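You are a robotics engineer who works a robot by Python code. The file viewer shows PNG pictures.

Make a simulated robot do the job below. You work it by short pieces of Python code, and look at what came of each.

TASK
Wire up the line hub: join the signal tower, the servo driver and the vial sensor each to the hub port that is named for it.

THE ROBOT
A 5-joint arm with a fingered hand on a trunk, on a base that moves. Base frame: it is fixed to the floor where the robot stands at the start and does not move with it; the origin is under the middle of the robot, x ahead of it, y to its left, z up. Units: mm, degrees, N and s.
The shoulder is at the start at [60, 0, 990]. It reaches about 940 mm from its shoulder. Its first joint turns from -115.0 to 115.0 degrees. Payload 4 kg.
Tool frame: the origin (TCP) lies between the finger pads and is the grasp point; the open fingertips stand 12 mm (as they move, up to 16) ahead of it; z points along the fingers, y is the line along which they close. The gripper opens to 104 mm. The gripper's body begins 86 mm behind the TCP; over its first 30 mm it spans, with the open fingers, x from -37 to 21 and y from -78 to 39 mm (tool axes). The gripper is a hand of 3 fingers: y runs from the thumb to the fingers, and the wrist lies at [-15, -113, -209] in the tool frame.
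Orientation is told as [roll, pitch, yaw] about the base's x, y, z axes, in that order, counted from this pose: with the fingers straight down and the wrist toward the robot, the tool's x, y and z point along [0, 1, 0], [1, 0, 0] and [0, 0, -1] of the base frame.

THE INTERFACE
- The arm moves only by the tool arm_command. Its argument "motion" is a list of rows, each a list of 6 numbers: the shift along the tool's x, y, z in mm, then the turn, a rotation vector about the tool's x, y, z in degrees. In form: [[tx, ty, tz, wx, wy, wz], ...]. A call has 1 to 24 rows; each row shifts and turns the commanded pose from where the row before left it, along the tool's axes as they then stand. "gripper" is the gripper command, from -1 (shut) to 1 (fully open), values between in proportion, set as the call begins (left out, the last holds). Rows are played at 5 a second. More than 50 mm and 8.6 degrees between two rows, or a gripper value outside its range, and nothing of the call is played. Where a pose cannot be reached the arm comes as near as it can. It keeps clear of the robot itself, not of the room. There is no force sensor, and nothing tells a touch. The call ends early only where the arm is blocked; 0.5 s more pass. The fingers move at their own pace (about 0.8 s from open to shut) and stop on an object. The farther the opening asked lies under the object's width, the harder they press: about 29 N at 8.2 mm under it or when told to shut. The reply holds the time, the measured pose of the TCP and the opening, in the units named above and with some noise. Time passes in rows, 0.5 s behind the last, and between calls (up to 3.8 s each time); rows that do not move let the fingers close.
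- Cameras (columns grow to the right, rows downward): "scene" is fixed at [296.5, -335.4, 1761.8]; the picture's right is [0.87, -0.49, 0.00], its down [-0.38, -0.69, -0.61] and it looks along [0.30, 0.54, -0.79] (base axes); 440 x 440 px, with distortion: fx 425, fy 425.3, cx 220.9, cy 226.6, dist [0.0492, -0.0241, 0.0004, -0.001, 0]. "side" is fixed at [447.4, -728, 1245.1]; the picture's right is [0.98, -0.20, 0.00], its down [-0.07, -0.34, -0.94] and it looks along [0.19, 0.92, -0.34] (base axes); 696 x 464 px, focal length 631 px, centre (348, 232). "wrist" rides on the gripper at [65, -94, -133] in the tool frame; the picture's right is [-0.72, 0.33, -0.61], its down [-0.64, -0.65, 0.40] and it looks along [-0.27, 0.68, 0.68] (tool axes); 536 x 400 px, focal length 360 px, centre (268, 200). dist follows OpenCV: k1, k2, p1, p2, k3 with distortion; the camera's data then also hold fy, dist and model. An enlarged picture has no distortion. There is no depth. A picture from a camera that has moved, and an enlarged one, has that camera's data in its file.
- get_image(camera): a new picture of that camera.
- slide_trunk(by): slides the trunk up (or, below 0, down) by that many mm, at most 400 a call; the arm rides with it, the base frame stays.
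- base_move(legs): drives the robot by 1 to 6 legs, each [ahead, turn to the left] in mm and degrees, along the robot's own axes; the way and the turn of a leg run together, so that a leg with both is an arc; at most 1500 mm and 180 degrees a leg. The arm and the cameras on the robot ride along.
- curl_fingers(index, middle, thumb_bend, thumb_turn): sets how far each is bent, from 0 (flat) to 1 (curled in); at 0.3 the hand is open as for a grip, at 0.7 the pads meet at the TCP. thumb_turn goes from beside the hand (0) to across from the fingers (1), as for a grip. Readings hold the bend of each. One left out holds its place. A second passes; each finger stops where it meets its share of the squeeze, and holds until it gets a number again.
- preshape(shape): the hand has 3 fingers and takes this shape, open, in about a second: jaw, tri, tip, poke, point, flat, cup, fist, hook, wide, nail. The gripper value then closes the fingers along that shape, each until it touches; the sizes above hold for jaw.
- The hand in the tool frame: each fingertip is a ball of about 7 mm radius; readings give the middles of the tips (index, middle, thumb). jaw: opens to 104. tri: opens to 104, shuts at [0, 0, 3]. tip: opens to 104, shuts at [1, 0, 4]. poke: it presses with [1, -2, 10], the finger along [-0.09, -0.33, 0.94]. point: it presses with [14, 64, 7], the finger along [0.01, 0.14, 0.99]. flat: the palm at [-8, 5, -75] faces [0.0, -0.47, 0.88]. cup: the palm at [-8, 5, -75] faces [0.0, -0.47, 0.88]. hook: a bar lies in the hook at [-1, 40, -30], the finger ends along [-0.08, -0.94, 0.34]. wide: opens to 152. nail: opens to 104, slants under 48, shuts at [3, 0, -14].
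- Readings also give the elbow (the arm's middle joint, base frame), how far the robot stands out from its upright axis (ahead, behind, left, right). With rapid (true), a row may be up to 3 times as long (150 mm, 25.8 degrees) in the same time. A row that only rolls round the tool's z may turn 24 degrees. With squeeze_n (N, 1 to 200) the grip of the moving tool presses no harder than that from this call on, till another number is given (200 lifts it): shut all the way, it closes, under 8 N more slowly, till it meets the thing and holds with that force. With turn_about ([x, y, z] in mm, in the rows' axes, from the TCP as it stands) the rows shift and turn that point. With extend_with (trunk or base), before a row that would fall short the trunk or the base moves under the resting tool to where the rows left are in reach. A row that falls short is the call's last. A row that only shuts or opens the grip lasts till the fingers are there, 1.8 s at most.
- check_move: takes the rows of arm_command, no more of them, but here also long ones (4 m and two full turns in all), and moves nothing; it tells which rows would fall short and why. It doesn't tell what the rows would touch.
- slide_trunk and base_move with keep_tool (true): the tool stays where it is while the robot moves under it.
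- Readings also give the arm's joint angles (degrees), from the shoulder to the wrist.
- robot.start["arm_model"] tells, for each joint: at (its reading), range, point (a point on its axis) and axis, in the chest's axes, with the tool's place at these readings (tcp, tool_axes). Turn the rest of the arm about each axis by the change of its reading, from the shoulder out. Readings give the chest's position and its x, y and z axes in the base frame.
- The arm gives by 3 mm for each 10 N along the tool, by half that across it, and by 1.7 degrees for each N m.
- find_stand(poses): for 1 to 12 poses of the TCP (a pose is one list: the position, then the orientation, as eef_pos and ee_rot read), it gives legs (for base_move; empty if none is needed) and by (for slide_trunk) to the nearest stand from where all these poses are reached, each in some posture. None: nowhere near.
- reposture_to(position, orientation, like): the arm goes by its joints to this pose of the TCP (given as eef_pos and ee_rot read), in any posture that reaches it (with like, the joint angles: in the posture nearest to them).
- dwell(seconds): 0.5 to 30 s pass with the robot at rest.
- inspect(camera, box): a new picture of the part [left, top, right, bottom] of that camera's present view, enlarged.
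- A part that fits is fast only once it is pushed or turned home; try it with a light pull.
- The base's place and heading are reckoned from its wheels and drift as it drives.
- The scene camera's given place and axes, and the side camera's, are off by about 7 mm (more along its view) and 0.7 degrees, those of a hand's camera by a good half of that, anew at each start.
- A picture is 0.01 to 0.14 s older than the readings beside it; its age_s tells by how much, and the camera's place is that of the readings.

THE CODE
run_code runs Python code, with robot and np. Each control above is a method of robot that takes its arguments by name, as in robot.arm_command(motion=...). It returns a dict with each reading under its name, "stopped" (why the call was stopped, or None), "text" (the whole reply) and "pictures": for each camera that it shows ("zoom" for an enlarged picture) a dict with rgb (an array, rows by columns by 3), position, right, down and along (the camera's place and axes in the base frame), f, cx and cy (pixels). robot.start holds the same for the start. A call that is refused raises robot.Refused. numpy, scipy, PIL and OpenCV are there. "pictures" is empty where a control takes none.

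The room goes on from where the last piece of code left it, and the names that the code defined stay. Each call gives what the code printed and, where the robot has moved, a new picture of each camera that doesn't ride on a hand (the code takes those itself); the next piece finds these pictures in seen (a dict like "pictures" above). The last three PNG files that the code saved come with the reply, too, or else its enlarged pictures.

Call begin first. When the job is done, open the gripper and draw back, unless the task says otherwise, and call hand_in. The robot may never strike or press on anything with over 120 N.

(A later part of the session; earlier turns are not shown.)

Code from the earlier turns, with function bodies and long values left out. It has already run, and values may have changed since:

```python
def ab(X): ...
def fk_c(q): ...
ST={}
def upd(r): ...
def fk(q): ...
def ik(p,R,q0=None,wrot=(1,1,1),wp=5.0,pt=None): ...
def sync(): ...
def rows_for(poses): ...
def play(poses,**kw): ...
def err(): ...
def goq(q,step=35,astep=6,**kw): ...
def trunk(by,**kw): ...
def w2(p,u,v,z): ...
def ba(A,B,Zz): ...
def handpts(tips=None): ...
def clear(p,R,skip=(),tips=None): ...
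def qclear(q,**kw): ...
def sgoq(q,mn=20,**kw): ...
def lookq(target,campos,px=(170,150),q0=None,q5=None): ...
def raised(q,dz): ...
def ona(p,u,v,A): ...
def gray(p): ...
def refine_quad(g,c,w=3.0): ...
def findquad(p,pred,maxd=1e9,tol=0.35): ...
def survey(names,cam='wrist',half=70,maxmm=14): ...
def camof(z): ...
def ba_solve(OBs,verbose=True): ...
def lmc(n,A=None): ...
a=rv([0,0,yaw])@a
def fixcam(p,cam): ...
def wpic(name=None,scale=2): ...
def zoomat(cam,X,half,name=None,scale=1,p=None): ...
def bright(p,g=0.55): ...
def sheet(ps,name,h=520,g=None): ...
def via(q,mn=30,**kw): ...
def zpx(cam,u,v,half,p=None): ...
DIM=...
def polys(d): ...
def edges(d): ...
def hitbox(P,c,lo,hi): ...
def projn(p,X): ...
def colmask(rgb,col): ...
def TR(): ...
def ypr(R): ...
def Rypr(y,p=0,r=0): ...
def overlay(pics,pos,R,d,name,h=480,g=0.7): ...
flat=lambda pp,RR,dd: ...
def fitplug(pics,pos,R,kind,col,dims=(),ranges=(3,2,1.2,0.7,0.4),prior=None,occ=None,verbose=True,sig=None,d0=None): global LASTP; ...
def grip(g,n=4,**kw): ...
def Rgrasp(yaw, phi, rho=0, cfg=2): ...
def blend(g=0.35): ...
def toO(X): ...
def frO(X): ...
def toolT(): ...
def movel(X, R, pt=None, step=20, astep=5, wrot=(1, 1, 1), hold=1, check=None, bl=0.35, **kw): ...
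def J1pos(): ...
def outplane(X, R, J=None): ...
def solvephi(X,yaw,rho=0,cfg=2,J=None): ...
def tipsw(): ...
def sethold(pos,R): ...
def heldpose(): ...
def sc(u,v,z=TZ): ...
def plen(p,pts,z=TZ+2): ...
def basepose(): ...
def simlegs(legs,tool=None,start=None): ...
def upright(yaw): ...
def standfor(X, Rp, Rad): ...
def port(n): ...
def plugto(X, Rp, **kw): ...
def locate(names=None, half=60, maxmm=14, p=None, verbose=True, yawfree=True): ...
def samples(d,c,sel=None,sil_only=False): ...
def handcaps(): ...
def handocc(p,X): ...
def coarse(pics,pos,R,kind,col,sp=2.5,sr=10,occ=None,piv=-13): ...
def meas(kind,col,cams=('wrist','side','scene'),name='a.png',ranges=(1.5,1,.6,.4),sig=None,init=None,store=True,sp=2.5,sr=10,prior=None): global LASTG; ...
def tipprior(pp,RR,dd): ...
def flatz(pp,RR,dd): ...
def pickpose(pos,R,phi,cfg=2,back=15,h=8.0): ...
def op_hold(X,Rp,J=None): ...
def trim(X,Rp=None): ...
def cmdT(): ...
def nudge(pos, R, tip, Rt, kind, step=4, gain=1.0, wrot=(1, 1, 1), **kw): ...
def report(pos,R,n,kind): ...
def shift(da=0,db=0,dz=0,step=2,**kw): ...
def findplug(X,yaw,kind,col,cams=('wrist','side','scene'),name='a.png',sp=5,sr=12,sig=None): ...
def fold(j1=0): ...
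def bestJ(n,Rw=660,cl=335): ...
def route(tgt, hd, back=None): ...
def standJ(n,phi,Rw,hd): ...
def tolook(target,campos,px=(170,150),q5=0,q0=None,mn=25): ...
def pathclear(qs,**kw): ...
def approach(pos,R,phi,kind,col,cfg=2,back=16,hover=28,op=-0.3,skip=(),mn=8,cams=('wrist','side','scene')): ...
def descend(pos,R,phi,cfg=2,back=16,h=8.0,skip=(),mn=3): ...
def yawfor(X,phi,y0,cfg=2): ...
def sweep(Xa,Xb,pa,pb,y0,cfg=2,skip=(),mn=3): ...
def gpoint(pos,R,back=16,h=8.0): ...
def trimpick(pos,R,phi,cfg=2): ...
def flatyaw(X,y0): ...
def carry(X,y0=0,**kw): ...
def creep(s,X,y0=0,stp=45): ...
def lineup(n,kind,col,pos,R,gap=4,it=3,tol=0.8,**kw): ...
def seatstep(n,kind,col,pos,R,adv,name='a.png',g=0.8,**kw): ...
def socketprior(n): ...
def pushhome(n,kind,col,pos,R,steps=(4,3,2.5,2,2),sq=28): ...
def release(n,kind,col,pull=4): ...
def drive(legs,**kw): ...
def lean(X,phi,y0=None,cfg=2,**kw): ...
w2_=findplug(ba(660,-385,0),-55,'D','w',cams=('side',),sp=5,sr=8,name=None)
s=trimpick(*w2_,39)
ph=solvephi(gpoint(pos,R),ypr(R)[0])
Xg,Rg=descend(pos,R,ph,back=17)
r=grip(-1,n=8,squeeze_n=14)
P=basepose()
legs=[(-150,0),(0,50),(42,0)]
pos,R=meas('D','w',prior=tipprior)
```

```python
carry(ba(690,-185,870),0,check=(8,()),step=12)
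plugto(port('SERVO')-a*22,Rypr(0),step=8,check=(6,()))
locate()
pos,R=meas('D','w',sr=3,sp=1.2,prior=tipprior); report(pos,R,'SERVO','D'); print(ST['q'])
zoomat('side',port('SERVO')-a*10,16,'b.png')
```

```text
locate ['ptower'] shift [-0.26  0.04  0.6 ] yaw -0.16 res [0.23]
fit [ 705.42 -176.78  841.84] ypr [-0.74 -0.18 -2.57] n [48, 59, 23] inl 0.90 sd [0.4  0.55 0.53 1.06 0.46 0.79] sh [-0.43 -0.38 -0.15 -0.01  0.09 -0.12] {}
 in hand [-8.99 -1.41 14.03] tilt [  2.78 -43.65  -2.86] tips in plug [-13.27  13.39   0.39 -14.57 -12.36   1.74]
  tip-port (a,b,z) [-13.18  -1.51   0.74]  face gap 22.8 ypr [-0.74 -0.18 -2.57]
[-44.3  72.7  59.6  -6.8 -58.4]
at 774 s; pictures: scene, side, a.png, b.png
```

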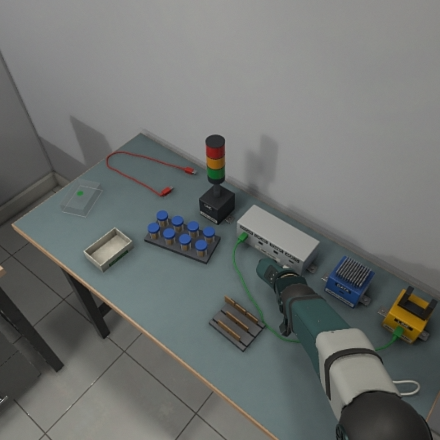

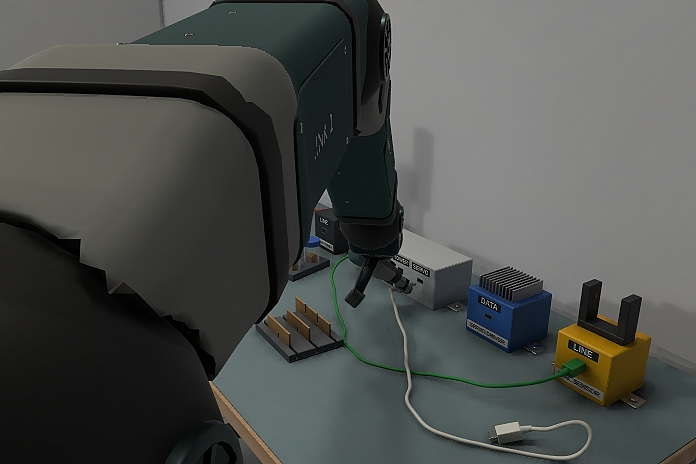

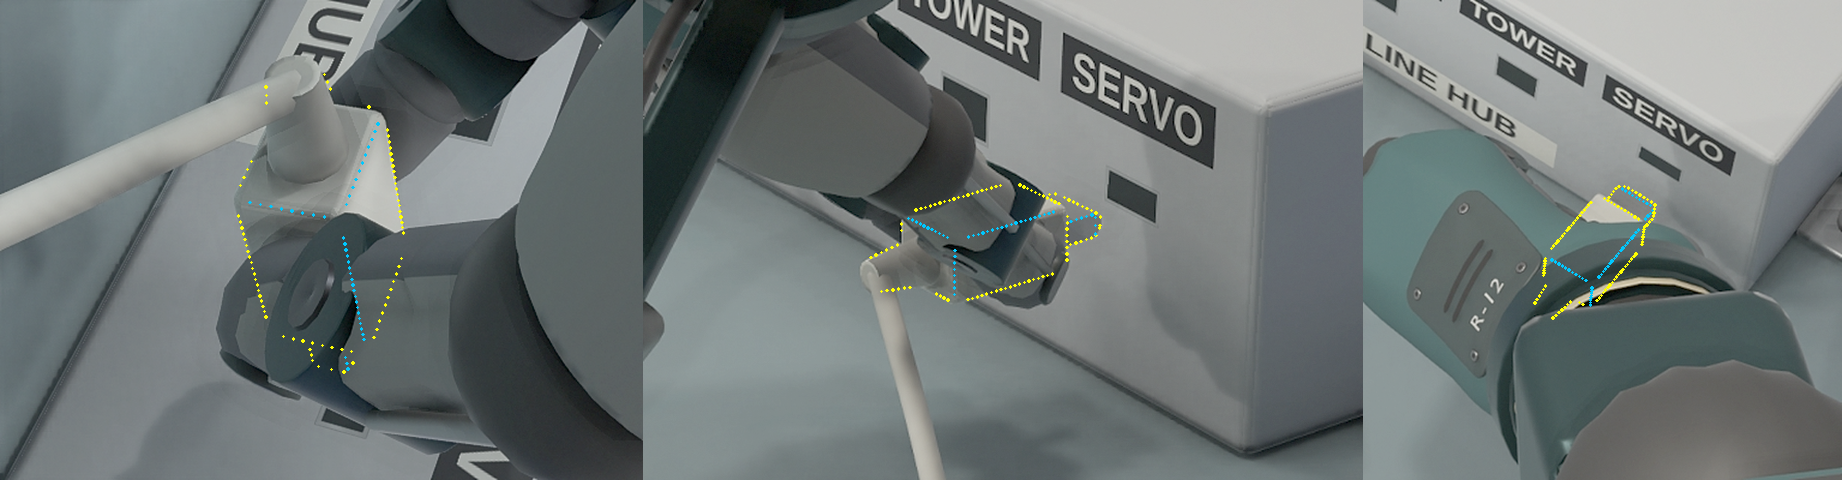

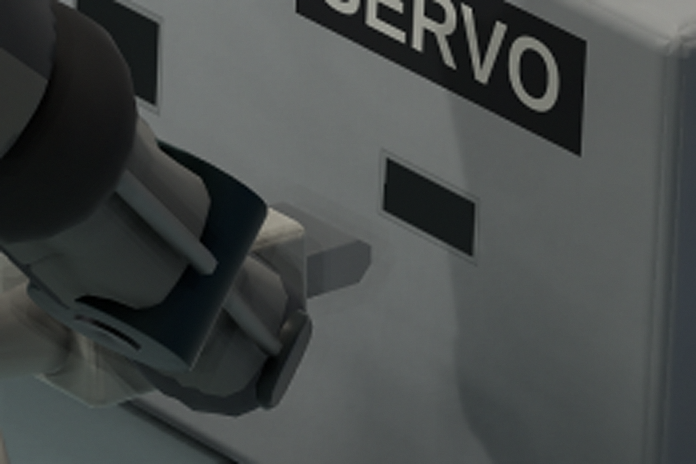

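```python
for i in range(3):
    e=nudge(pos,R,port('SERVO')-a*3,Rypr(0),'D',gain=0.7 if i==0 else 0.3); print('resid',TR().T@e)
    pos,R=meas('D','w',sr=2,sp=1.0,prior=tipprior); report(pos,R,'SERVO','D')
    d=ab(pos+R[:,0]*9.6)-ab(port('SERVO'))
    if np.abs(d[1:]).max()<0.5: break
sheet([zoomat('side',port('SERVO')-a*5,14),zoomat('scene',port('SERVO')-a*5,10)],'b.png',560,g=.7)
```

```text
resid [-0.67 -0.64 -1.3 ]
fit [ 715.47 -175.66  841.45] ypr [-2.51 -1.18 -2.07] n [39, 58, 41] inl 0.91 sd [0.4  0.55 0.53 1.1  0.44 0.79] sh [-0.24 -0.05  0.02 -0.03 -0.06 -0.03] {}
 in hand [-10.55  -1.43  15.6 ] tilt [  2.36 -43.26  -3.81] tips in plug [-15.72  13.14   0.71 -16.53 -12.64   1.75]
  tip-port (a,b,z) [-3.14 -0.68  0.52]  face gap 12.7 ypr [-2.51 -1.18 -2.07]
resid [-0.42 -0.4  -0.81]
fit [ 716.55 -174.63  840.08] ypr [-1.9  -1.07 -1.56] n [41, 62, 35] inl 0.91 sd [0.4  0.56 0.54 1.15 0.48 0.77] sh [-0.79 -0.93  0.21 -0.18 -0.17  0.01] {}
 in hand [-9.74 -1.54 15.05] tilt [  2.49 -43.38  -2.96] tips in plug [-14.6   13.44   0.7  -15.73 -12.32   2.02]
  tip-port (a,b,z) [-2.05  0.45 -0.87]  face gap 11.6 ypr [-1.9  -1.07 -1.56]
resid [-0.32 -0.31 -0.63]
fit [ 715.41 -175.06  841.13] ypr [-2.49 -1.43 -1.1 ] n [44, 57, 39] inl 0.85 sd [0.4  0.56 0.54 1.15 0.54 0.87] sh [-0.61  0.23 -0.03 -0.07 -0.08 -0.06] {}
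 in hand [-9.78 -1.43 12.64] tilt [  1.55 -43.04  -2.6 ] tips in plug [-13.14  13.22  -1.06 -13.95 -12.54   0.38]
  tip-port (a,b,z) [-3.2  -0.08  0.24]  face gap 12.8 ypr [-2.49 -1.43 -1.1 ]
at 776 s; pictures: scene, side, a.png, b.png
```

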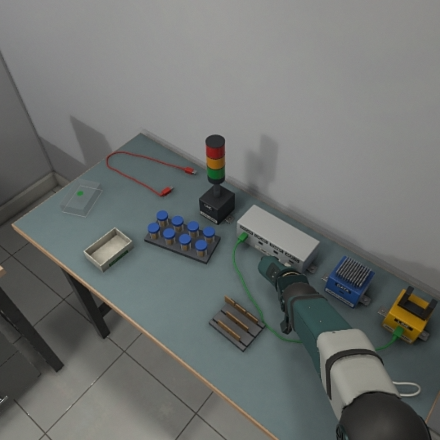

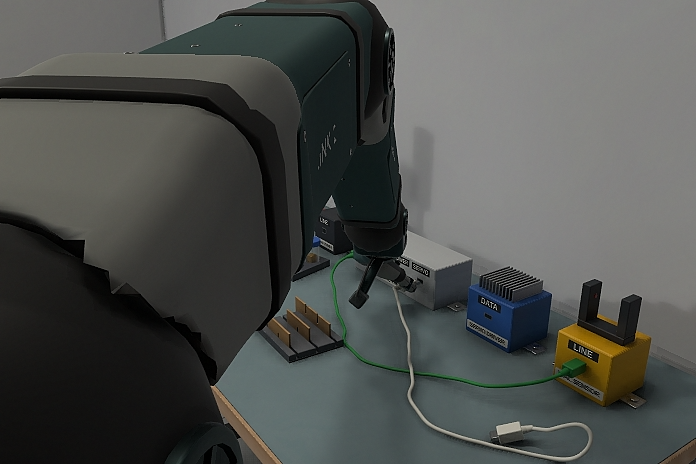

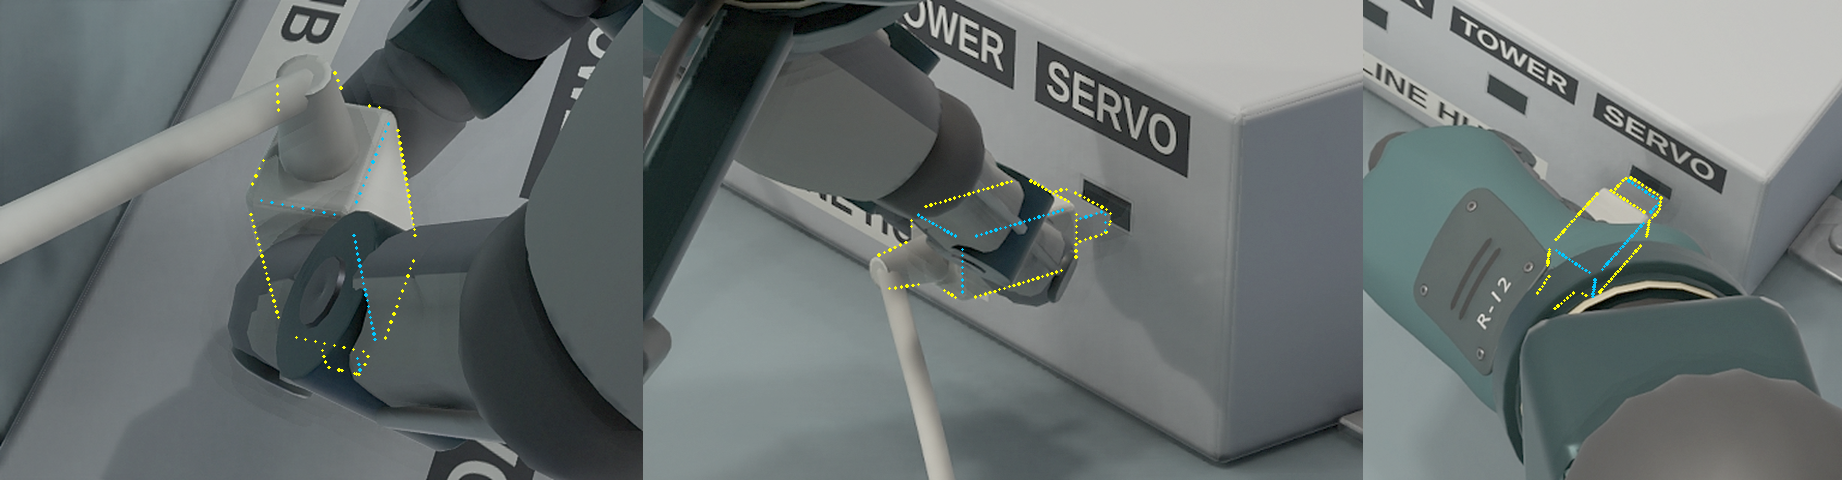

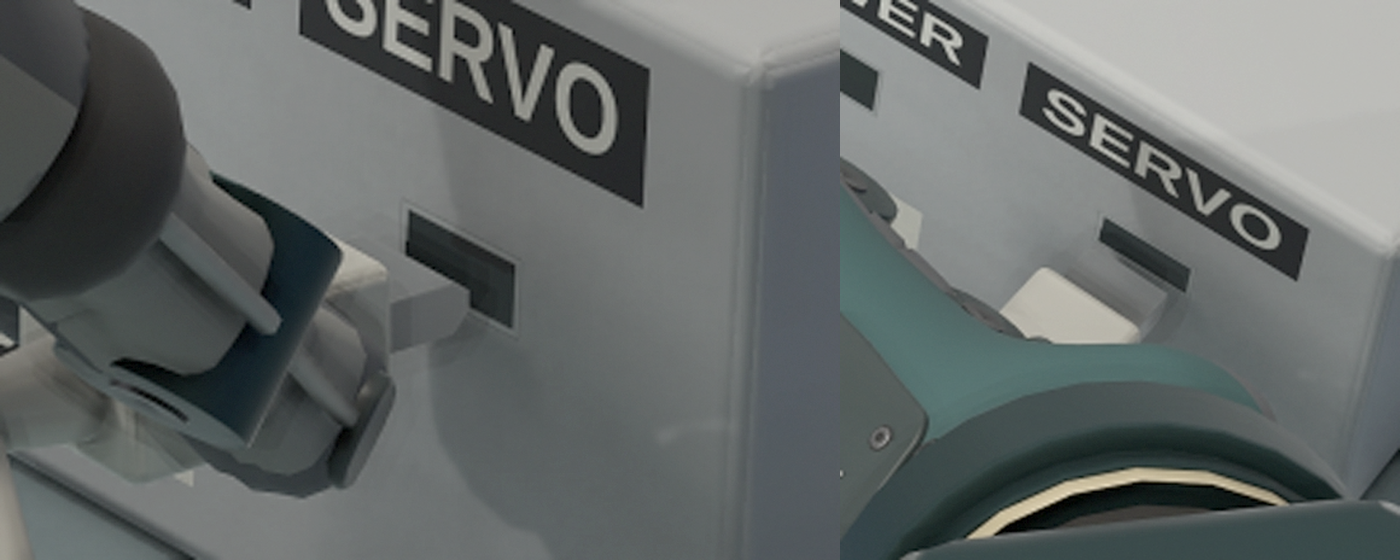

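```python
def closeup(n,name='b.png'): sheet([zoomat('side',port(n)-a*5,14),zoomat('scene',port(n)-a*5,10)],name,560,g=.7)
shift(6,0,-0.2)
pos,R=meas('D','w',sr=2,sp=1.2,prior=tipprior); report(pos,R,'SERVO','D'); print(TR().T@err()[0]); closeup('SERVO')
```

```text
fit [ 720.29 -175.21  840.47] ypr [-2.32  0.21 -1.51] n [48, 61, 31] inl 0.95 sd [0.4  0.56 0.53 1.02 0.39 0.75] sh [-0.15 -0.21  0.01  0.05 -0.07 -0.13] {}
 in hand [-8.67 -1.56 15.83] tilt [  2.01 -44.67  -2.83] tips in plug [-14.48  13.32   1.65 -15.47 -12.45   3.01]
  tip-port (a,b,z) [ 1.68 -0.2  -0.69]  face gap 7.9 ypr [-2.32  0.21 -1.51]
[-1.06 -0.97  1.  ]
at 777 s; pictures: scene, side, a.png, b.png
```

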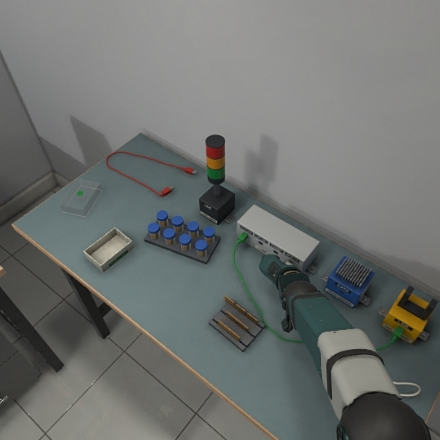

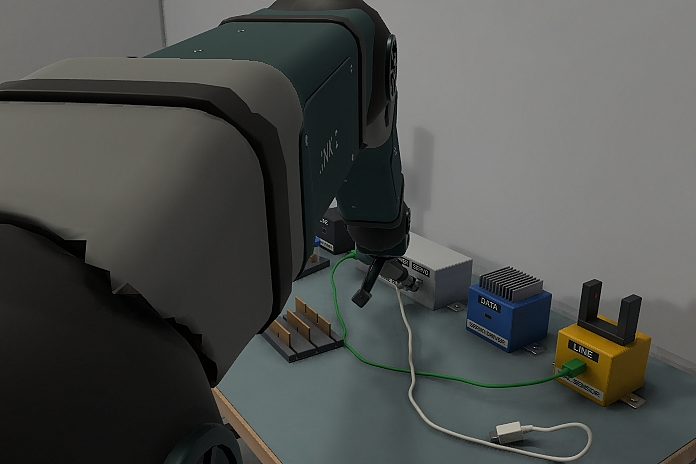

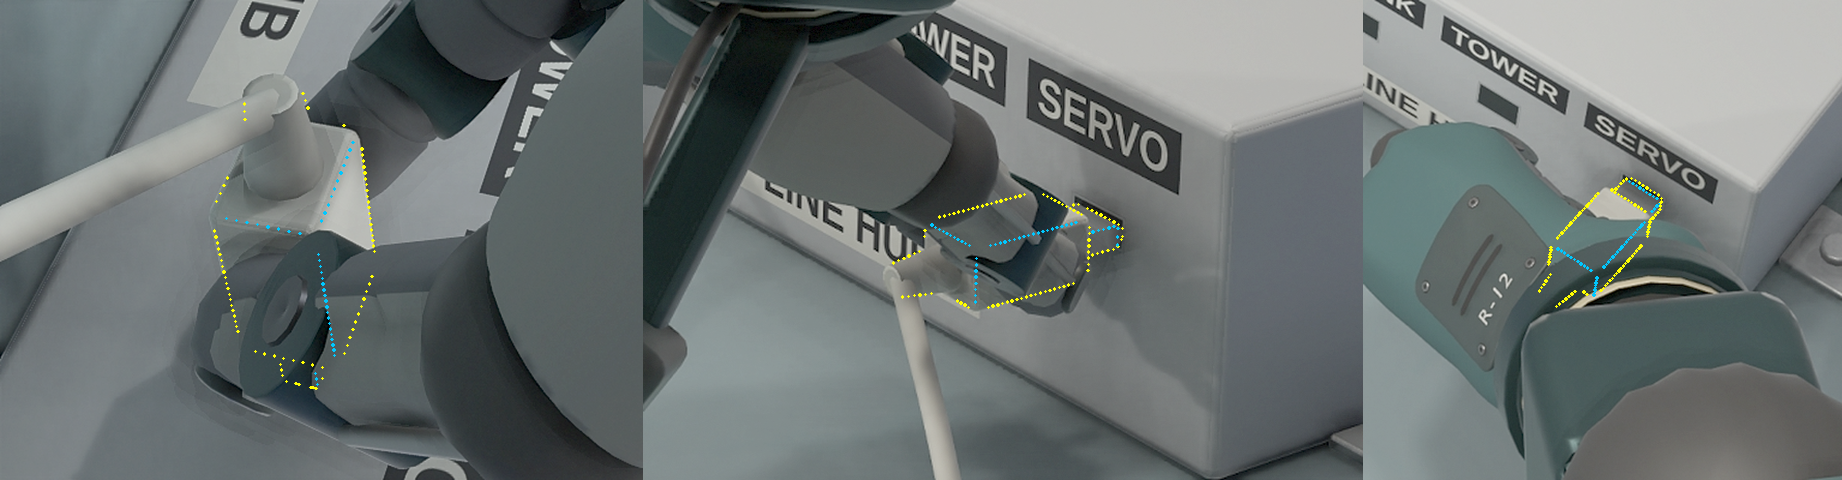

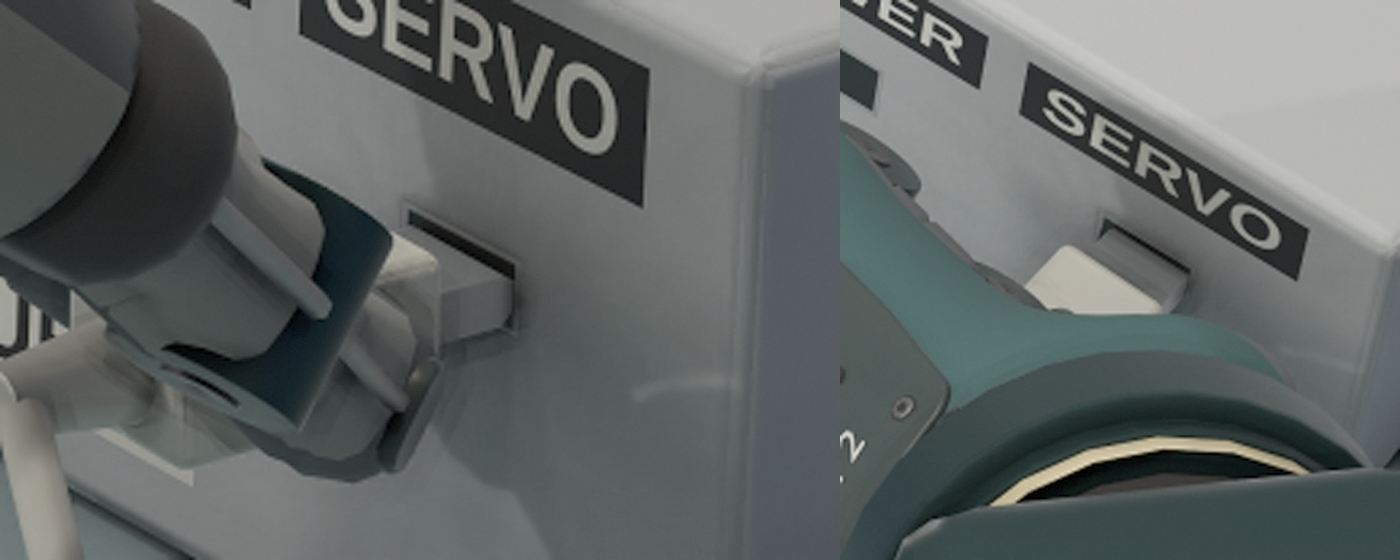

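```python
import inspect as _i
shift(0,-0.5,0.7)
pos,R=meas('D','w',sr=3,sp=1.5,prior=tipprior); report(pos,R,'SERVO','D'); print('  err',TR().T@err()[0])
pos,R=seatstep('SERVO','D','w',pos,R,1.5,prior=tipprior)
closeup('SERVO')
```

```text
fit [ 720.27 -175.27  840.52] ypr [-2.59  0.26 -1.54] n [45, 62, 32] inl 0.94 sd [0.4  0.56 0.53 1.01 0.4  0.78] sh [-0.16 -0.19 -0.01  0.03 -0.05 -0.11] {}
 in hand [-8.62 -1.63 15.85] tilt [  1.86 -44.72  -3.01] tips in plug [-14.53  13.32   1.71 -15.4  -12.45   3.02]
  tip-port (a,b,z) [ 1.66 -0.31 -0.65]  face gap 7.9 ypr [-2.59  0.26 -1.54]
  err [-0.95 -0.47  0.4 ]
fit [ 721.13 -175.01  840.85] ypr [-4.03  1.12 -0.14] n [42, 62, 25] inl 0.93 sd [0.4  0.57 0.54 1.06 0.4  0.76] sh [-0.15 -0.37 -0.06  0.15 -0.11 -0.31] {}
 in hand [-8.37 -2.01 15.89] tilt [ -1.07 -45.72  -0.73] tips in plug [-14.73  13.39   2.15 -15.26 -11.24   2.41]
  tip-port (a,b,z) [ 2.5  -0.28 -0.47]  face gap 7.1 ypr [-4.03  1.12 -0.14]
  err [-1.49  0.84  0.5 ] tips [  0.2  11.8   4.2   0.7 -12.8   3. ]
at 779 s; pictures: scene, side, a.png, b.png
```

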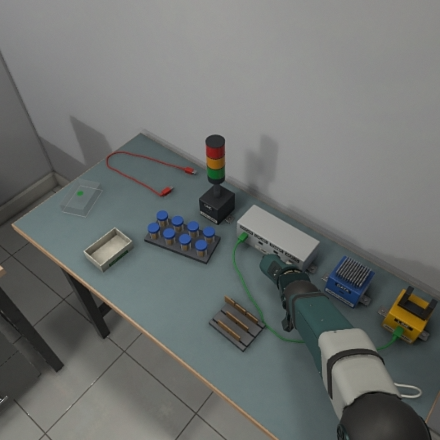

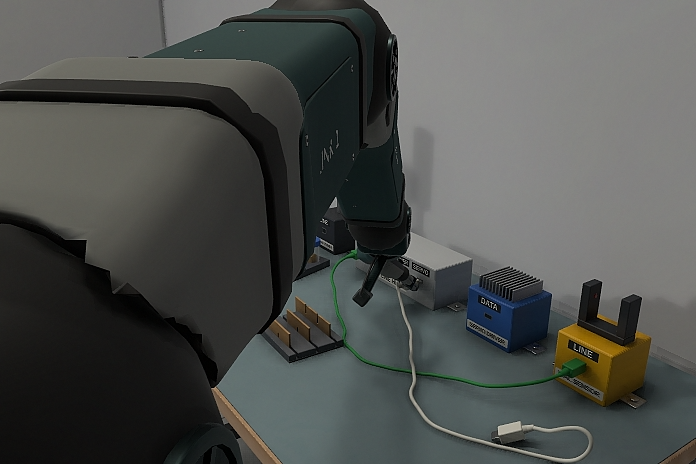

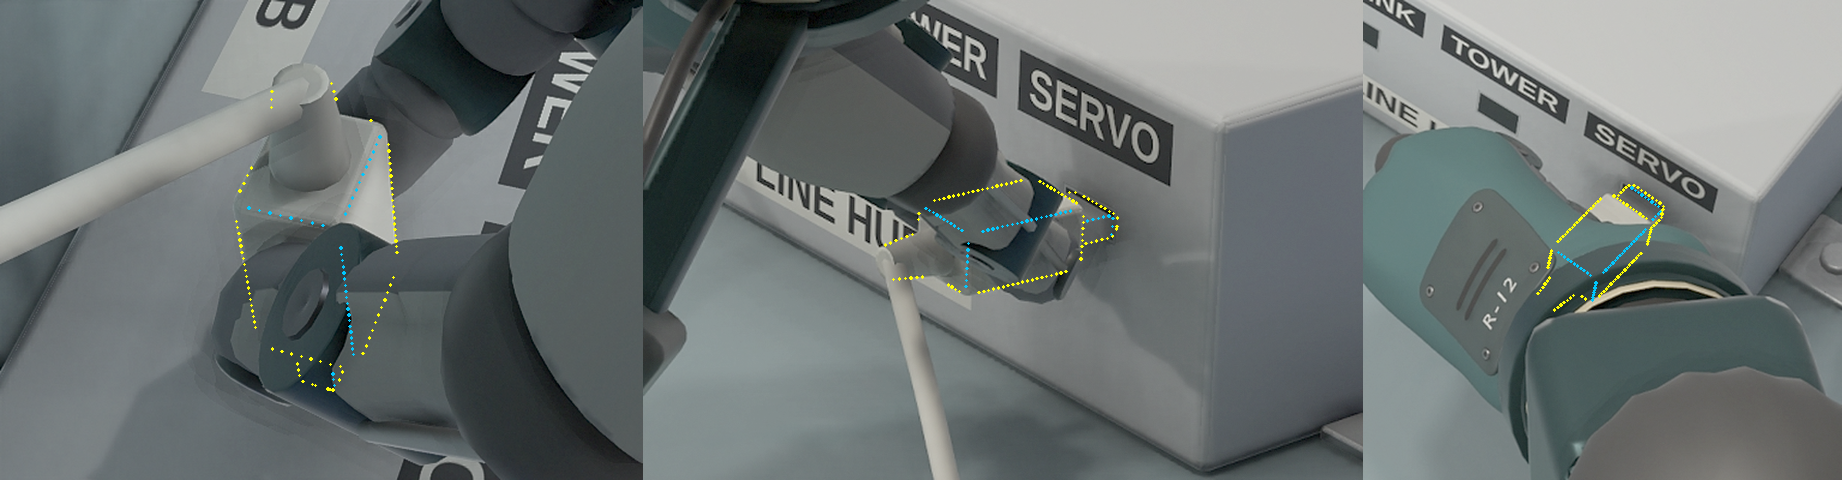

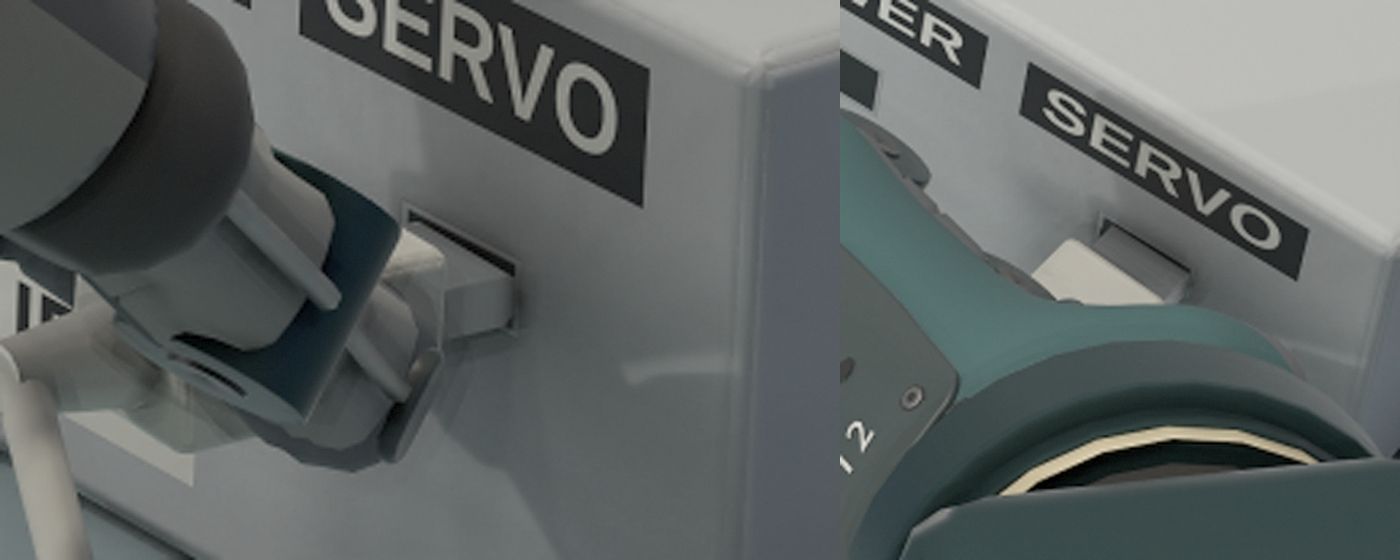

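```python
shift(0,-0.8,0)
for i in range(2):
    pos,R=seatstep('SERVO','D','w',pos,R,1.2,prior=tipprior)
closeup('SERVO')
```

```text
fit [ 721.03 -175.24  841.04] ypr [-3.27  1.54 -0.65] n [44, 58, 26] inl 0.91 sd [0.41 0.56 0.54 1.12 0.39 0.76] sh [-0.09 -0.31 -0.08  0.12 -0.01 -0.23] {}
 in hand [-8.29 -1.61 15.41] tilt [  0.23 -46.14  -1.48] tips in plug [-13.91  13.21  -0.16 -14.38 -11.95   2.41]
  tip-port (a,b,z) [ 2.41 -0.39 -0.35]  face gap 7.2 ypr [-3.27  1.54 -0.65]
  err [-2.38  2.08  0.5 ] tips [  1.5  11.8   5.8  -0.1 -13.3   3.1]
fit [ 721.31 -174.73  840.75] ypr [-2.22  3.06 -0.94] n [42, 56, 26] inl 0.91 sd [0.4  0.57 0.54 1.02 0.37 0.81] sh [-0.65 -1.25  0.07  0.02 -0.17 -0.3 ] {}
 in hand [-7.95 -0.79 15.35] tilt [  1.58 -47.64  -1.86] tips in plug [-13.34  14.     2.16 -13.79 -11.1    1.66]
  tip-port (a,b,z) [ 2.68  0.29 -0.89]  face gap 6.9 ypr [-2.22  3.06 -0.94]
  err [-3.04  2.57  0.6 ] tips [ -0.3  13.2   4.2  -0.1 -11.9   3.9]
at 781 s; pictures: scene, side, a.png, b.png
```

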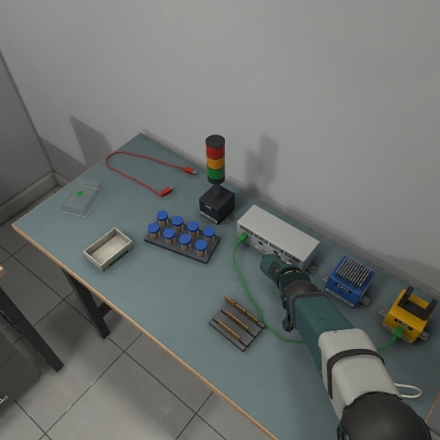

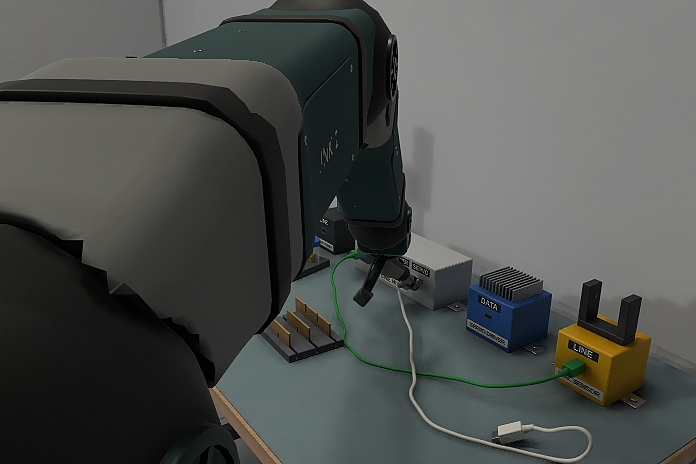

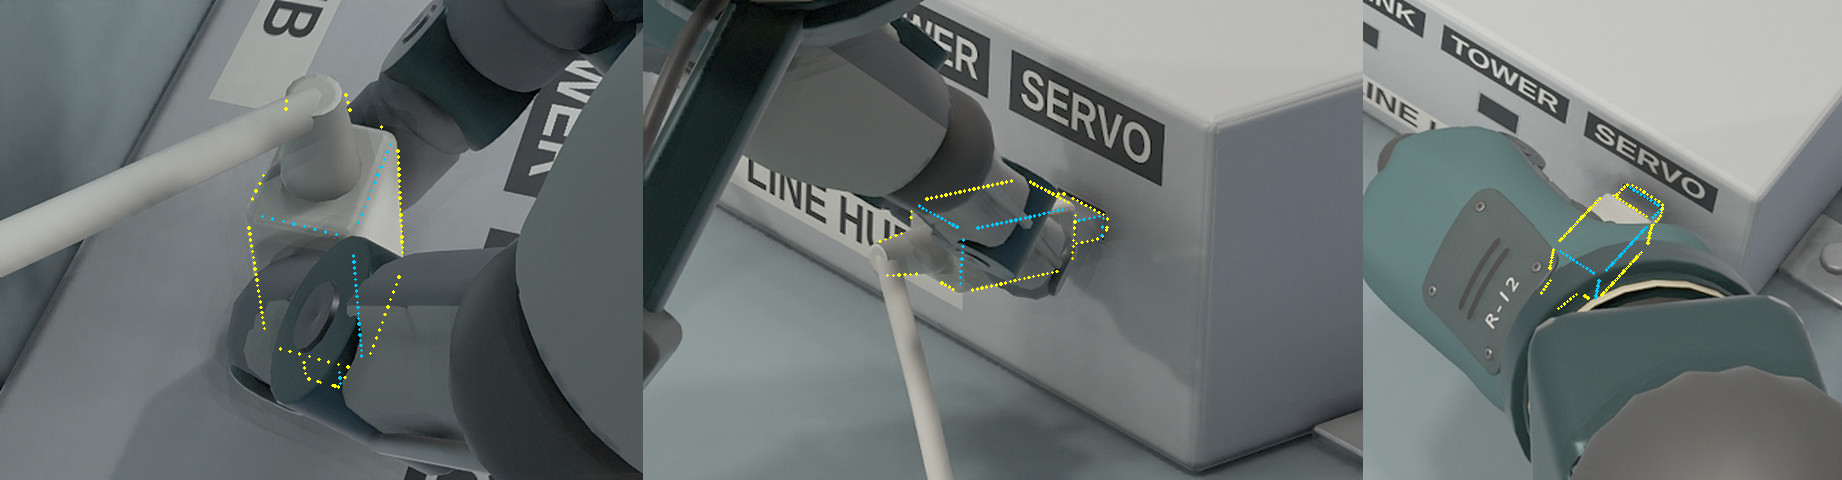

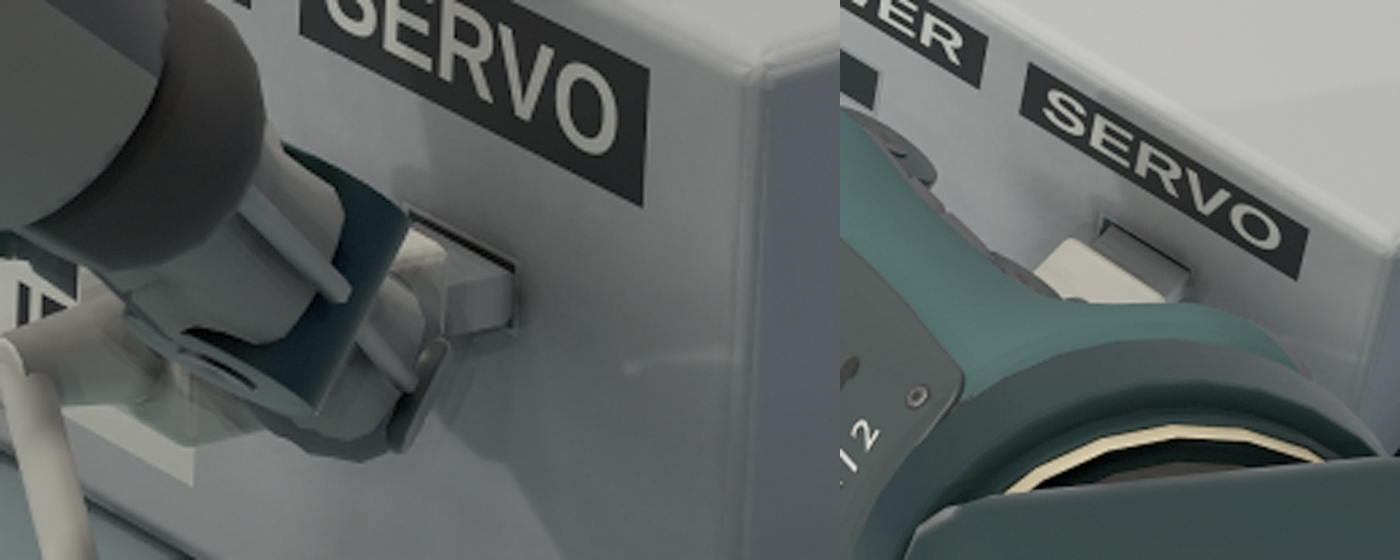

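```python
z1=zoomat('side',port('servo'),10); z2=zoomat('side',ba(570,-478,807),22); z3=zoomat('side',port('SERVO'),9)
sheet([z1,z2,z3],'b.png',600,g=.7)
print(DIM)
```

```text
{'L': {'Lb': 25.8, 'Wb': 15.7, 'Hb': 12.5, 'Ln': 13.2, 'Wn': 12.05, 'Hn': 8.0, 'cl': 2.15, 'ci': 2.0, 'r': 1.0, 'Lr': 12.0, 'r0': 4.5, 'r1': 3.0}, 'D': {'Lb': 25.9, 'Wb': 15.8, 'Hb': 12.4, 'Ln': 9.6, 'Wn': 12.1, 'Hn': 4.6, 'cl': 2.1, 'ci': 1.0, 'r': 1.0, 'Lr': 12.0, 'r0': 4.5, 'r1': 3.0}}
at 781 s; pictures: none, as the robot has not moved
```

```python
sheet([z1,z2,z3],'c.png',600,g=.7)
import os; print(os.getcwd(), os.listdir('.'))
```

```text
/workdir/runs/start0 ['now.json', '.link', '.new', 'a.png', '.mark', 'c.png', '.shown', 'printed.txt', 'pics', 'b.png']
at 781 s; pictures: none, as the robot has not moved
```

View /workdir/runs/start0/c.png

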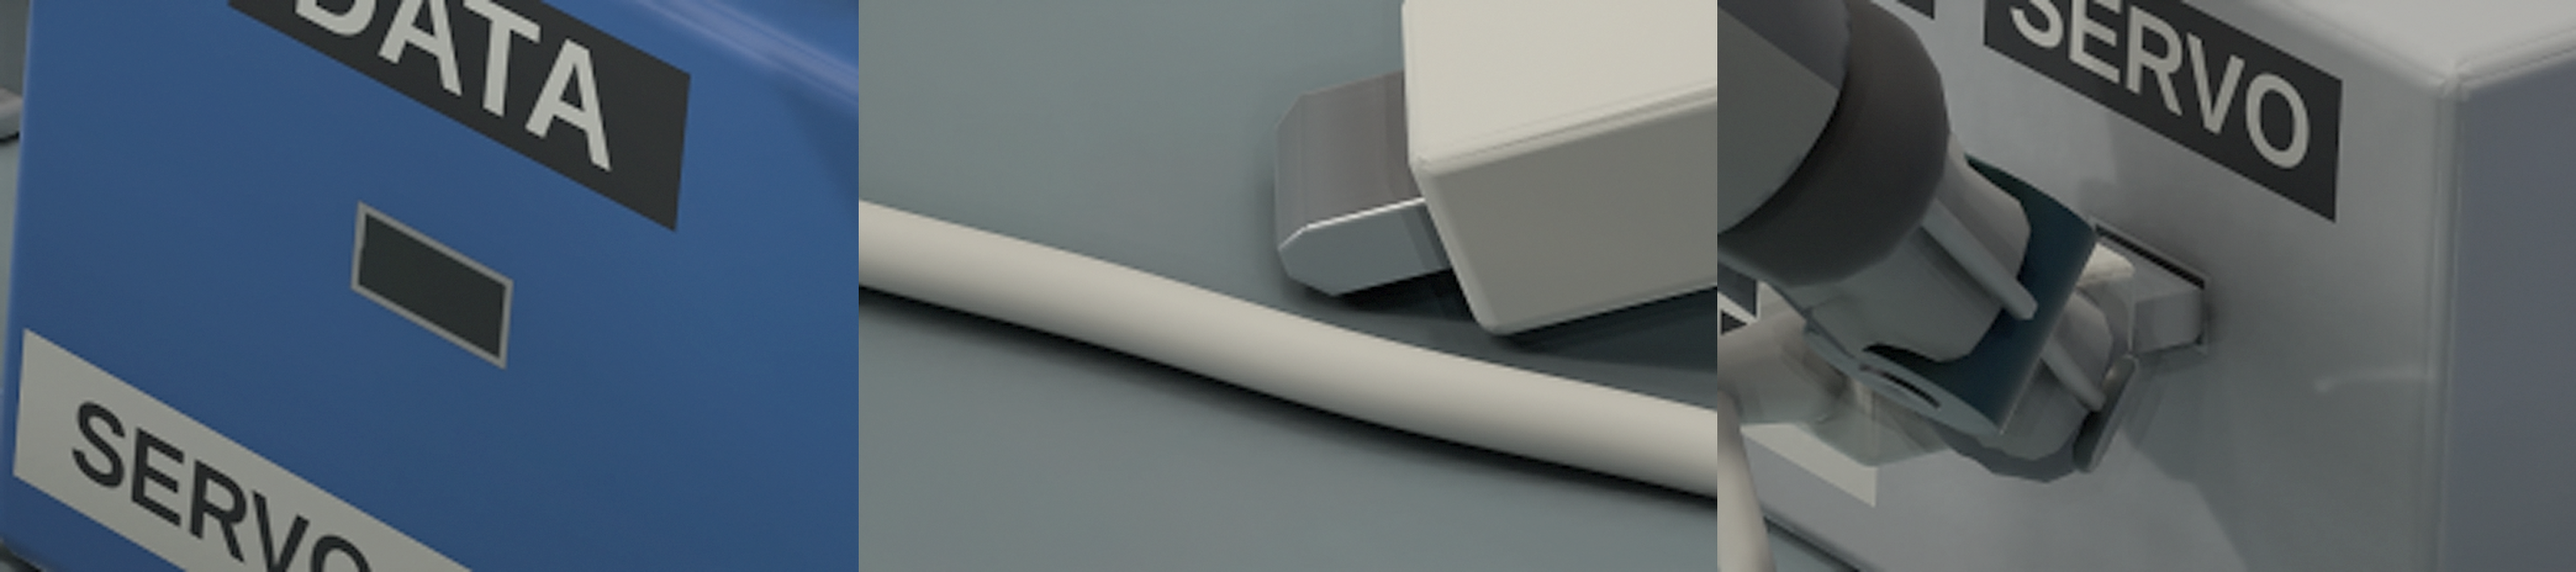

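```python
from PIL import Image
def avgzoom(cam,X,half,n=6):
    zs=[zoomat(cam,X,half) for i in range(n)]
    return np.mean([z['rgb'].astype(float) for z in zs],0),zs[0]
im,z=avgzoom('side',port('servo'),8)
print(im.shape)
im2,z=avgzoom('scene',port('servo'),6)
im3,z=avgzoom('side',port('SERVO'),8)
def st(im,lo,hi): return np.clip((im-lo)/(hi-lo)*255,0,255).astype(np.uint8)
out=np.hstack([np.array(Image.fromarray(x).resize((600,600),Image.BICUBIC)) for x in [st(im,10,70),st(im2,10,90),st(im3,0,140)]])
Image.fromarray(out).save('d.png')
```

```text
(464, 696, 3)
at 781 s; pictures: d.png
```

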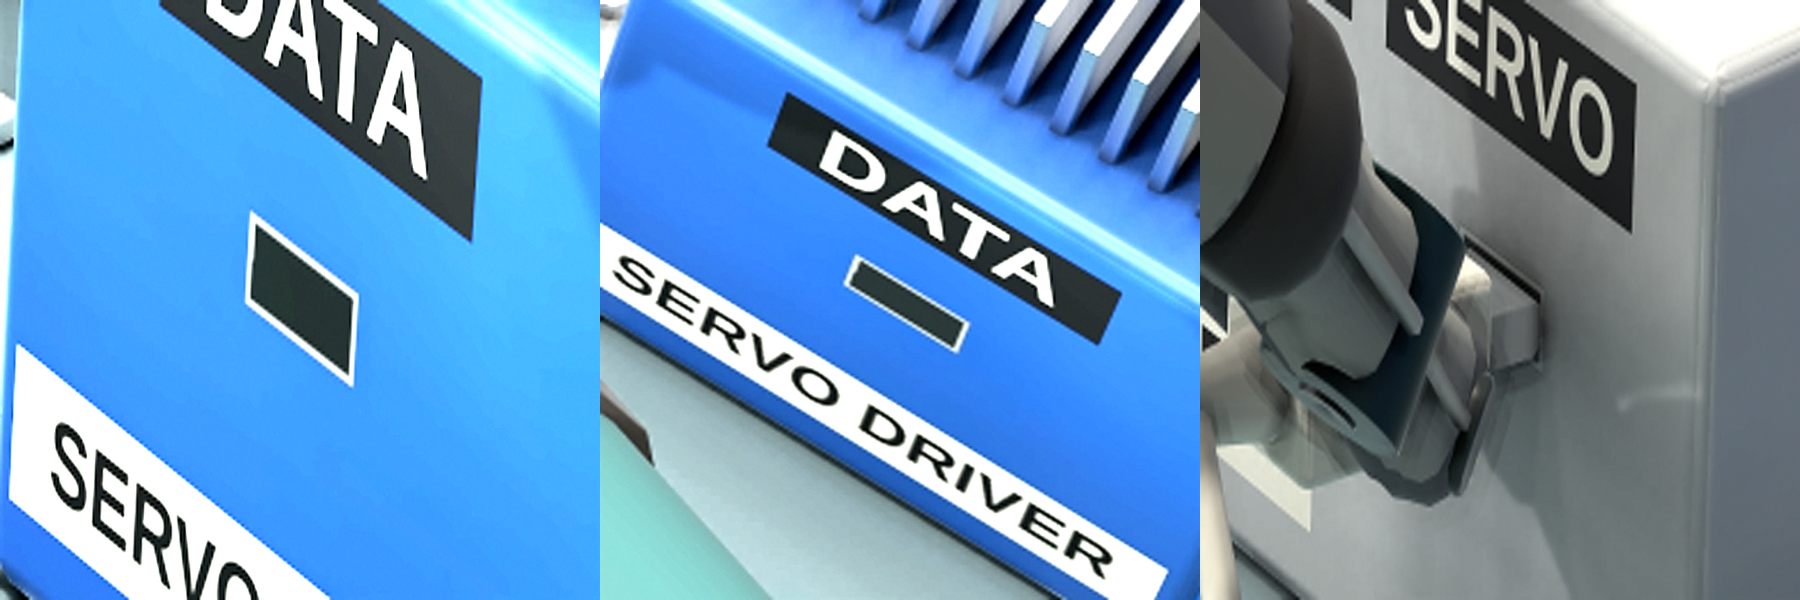

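```python
shift(-0.8,0,-0.8)
grip(-1,n=4,squeeze_n=22)
pos,R=meas('D','w',sr=3,sp=1.5,prior=tipprior); report(pos,R,'SERVO','D'); print('  err',TR().T@err()[0])
for i in range(2):
    pos,R=seatstep('SERVO','D','w',pos,R,1.2,prior=tipprior)
closeup('SERVO')
```

```text
fit [ 721.19 -174.77  840.52] ypr [-1.52  1.85 -1.49] n [41, 57, 31] inl 0.92 sd [0.4  0.57 0.54 1.04 0.36 0.77] sh [-0.59 -0.76  0.01  0.05 -0.17 -0.3 ] {}
 in hand [-8.2  -1.04 16.19] tilt [  2.93 -46.39  -2.78] tips in plug [-14.97  13.3    2.6  -14.66 -10.71   2.24]
  tip-port (a,b,z) [ 2.58  0.38 -0.92]  face gap 7.0 ypr [-1.52  1.85 -1.49]
  err [-3.06  2.8   1.6 ]
fit [ 721.16 -174.85  840.7 ] ypr [-1.58  2.42 -1.5 ] n [45, 57, 30] inl 0.91 sd [0.4  0.56 0.53 0.97 0.36 0.77] sh [-0.59 -0.74  0.02  0.03 -0.17 -0.27] {}
 in hand [-7.87 -1.03 16.07] tilt [  2.93 -47.06  -2.85] tips in plug [-14.7   13.27   2.59 -14.36 -10.74   2.23]
  tip-port (a,b,z) [ 2.55  0.28 -0.83]  face gap 7.0 ypr [-1.58  2.42 -1.5 ]
  err [-3.92  3.59  1.8 ] tips [  0.7  12.1   3.7  -0.1 -11.9   3.9]
fit [ 720.91 -175.2   840.92] ypr [-1.73  2.11 -1.91] n [44, 58, 31] inl 0.91 sd [0.4  0.56 0.53 0.98 0.36 0.75] sh [-0.5  -0.14  0.05 -0.03 -0.11 -0.09] {}
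 in hand [-7.49  0.72 14.25] tilt [  3.58 -46.62  -3.56] tips in plug [-11.96  12.31   2.12 -14.35 -11.62   3.09]
  tip-port (a,b,z) [ 2.3  -0.09 -0.57]  face gap 7.3 ypr [-1.73  2.11 -1.91]
  err [-3.96  2.2   1.2 ] tips [ -0.3  12.9   4.3  -0.4 -11.    1.5]
at 784 s; pictures: scene, side, a.png, b.png
```

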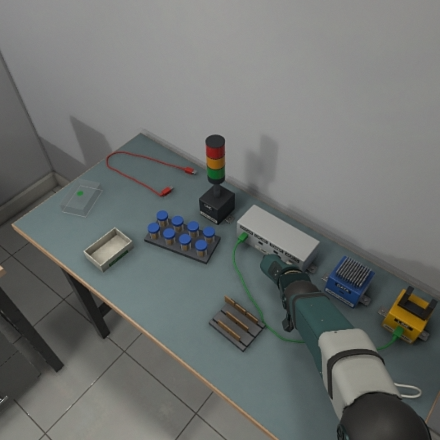

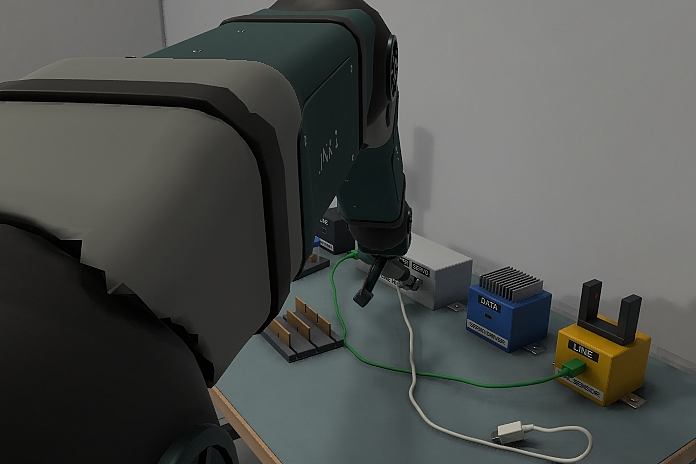

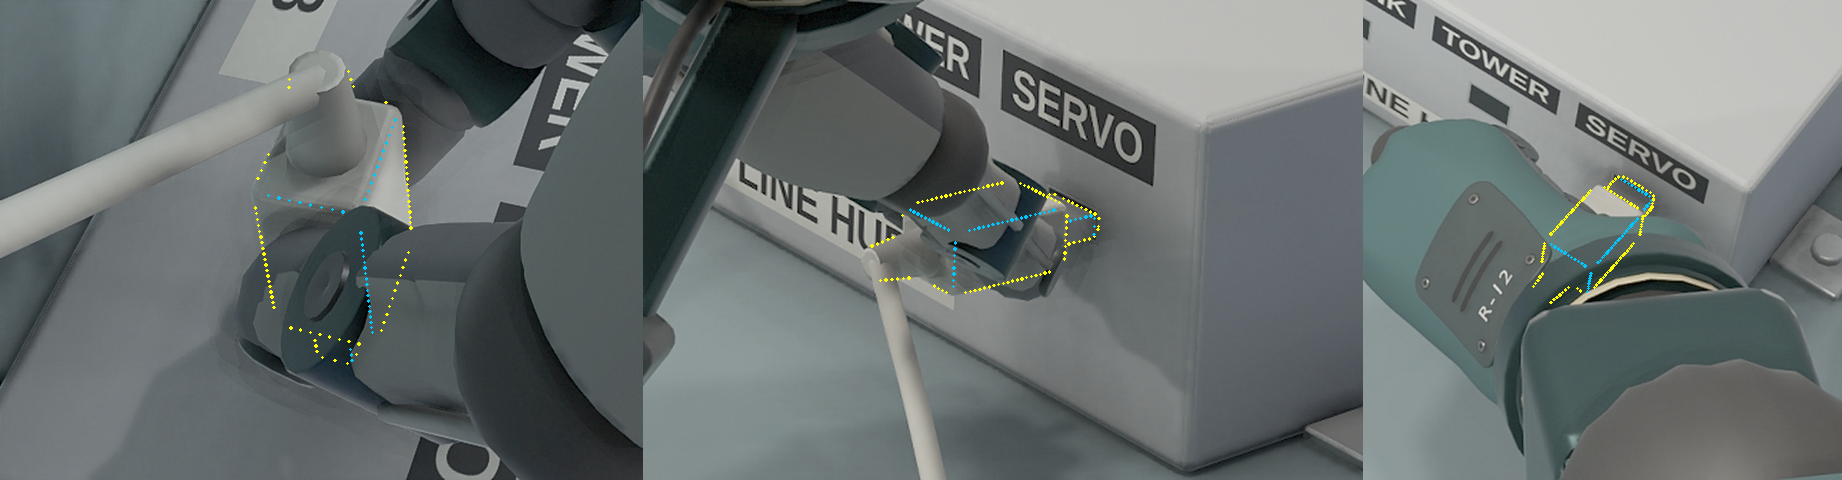

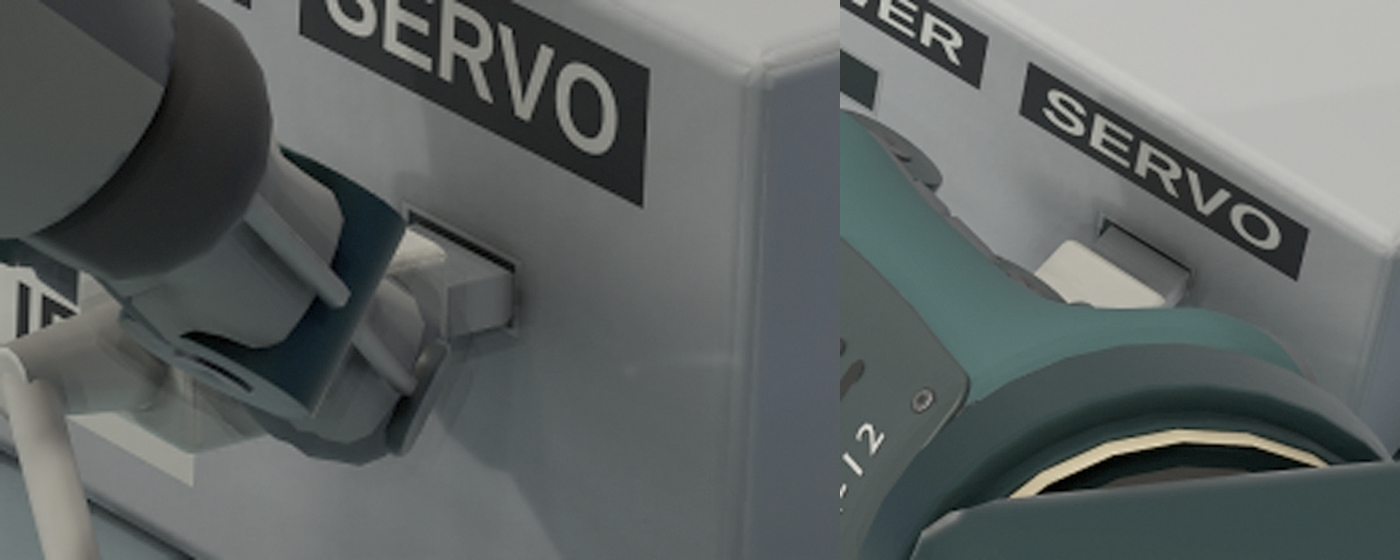

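```python
e=TR().T@err()[0]; shift(e[0]+0.5,e[1],e[2])
grip(-1,n=4,squeeze_n=14)
pos,R=meas('D','w',sr=3,sp=1.5,prior=tipprior); report(pos,R,'SERVO','D'); print('  err',TR().T@err()[0])
shift(-3.0,0,0.3)
pos,R=meas('D','w',sr=3,sp=1.5,prior=tipprior); report(pos,R,'SERVO','D'); print('  err',TR().T@err()[0])
closeup('SERVO')
```

```text
fit [ 720.86 -176.04  841.15] ypr [ 0.47  0.7  -2.37] n [34, 40, 27] inl 0.87 sd [0.42 0.59 0.55 1.64 0.7  1.27] sh [ 0.35  0.33  0.15  0.01 -0.17  0.07] {}
 in hand [-8.48 -0.39 14.18] tilt [  5.92 -45.1   -4.12] tips in plug [-14.35  12.    -0.46 -13.51 -12.23   2.  ]
  tip-port (a,b,z) [ 2.26 -0.57 -0.1 ]  face gap 7.3 ypr [ 0.47  0.7  -2.37]
  err [-1.18  0.28 -0.5 ]
fit [ 718.86 -179.5   840.85] ypr [-7.02  1.6   4.33] n [32, 62, 22] inl 0.93 sd [0.4  0.58 0.55 1.28 0.47 0.88] sh [-1.23 -0.98 -0.   -0.01 -0.21 -0.46] {}
 in hand [-8.53 -3.93 15.88] tilt [ -8.56 -45.72   5.65] tips in plug [-14.57  15.25   1.04 -15.44 -11.42   1.69]
  tip-port (a,b,z) [ 0.19 -5.28 -0.55]  face gap 9.3 ypr [-7.02  1.6   4.33]
  err [-1.33  0.45  0.1 ]
at 787 s; pictures: scene, side, a.png, b.png
```

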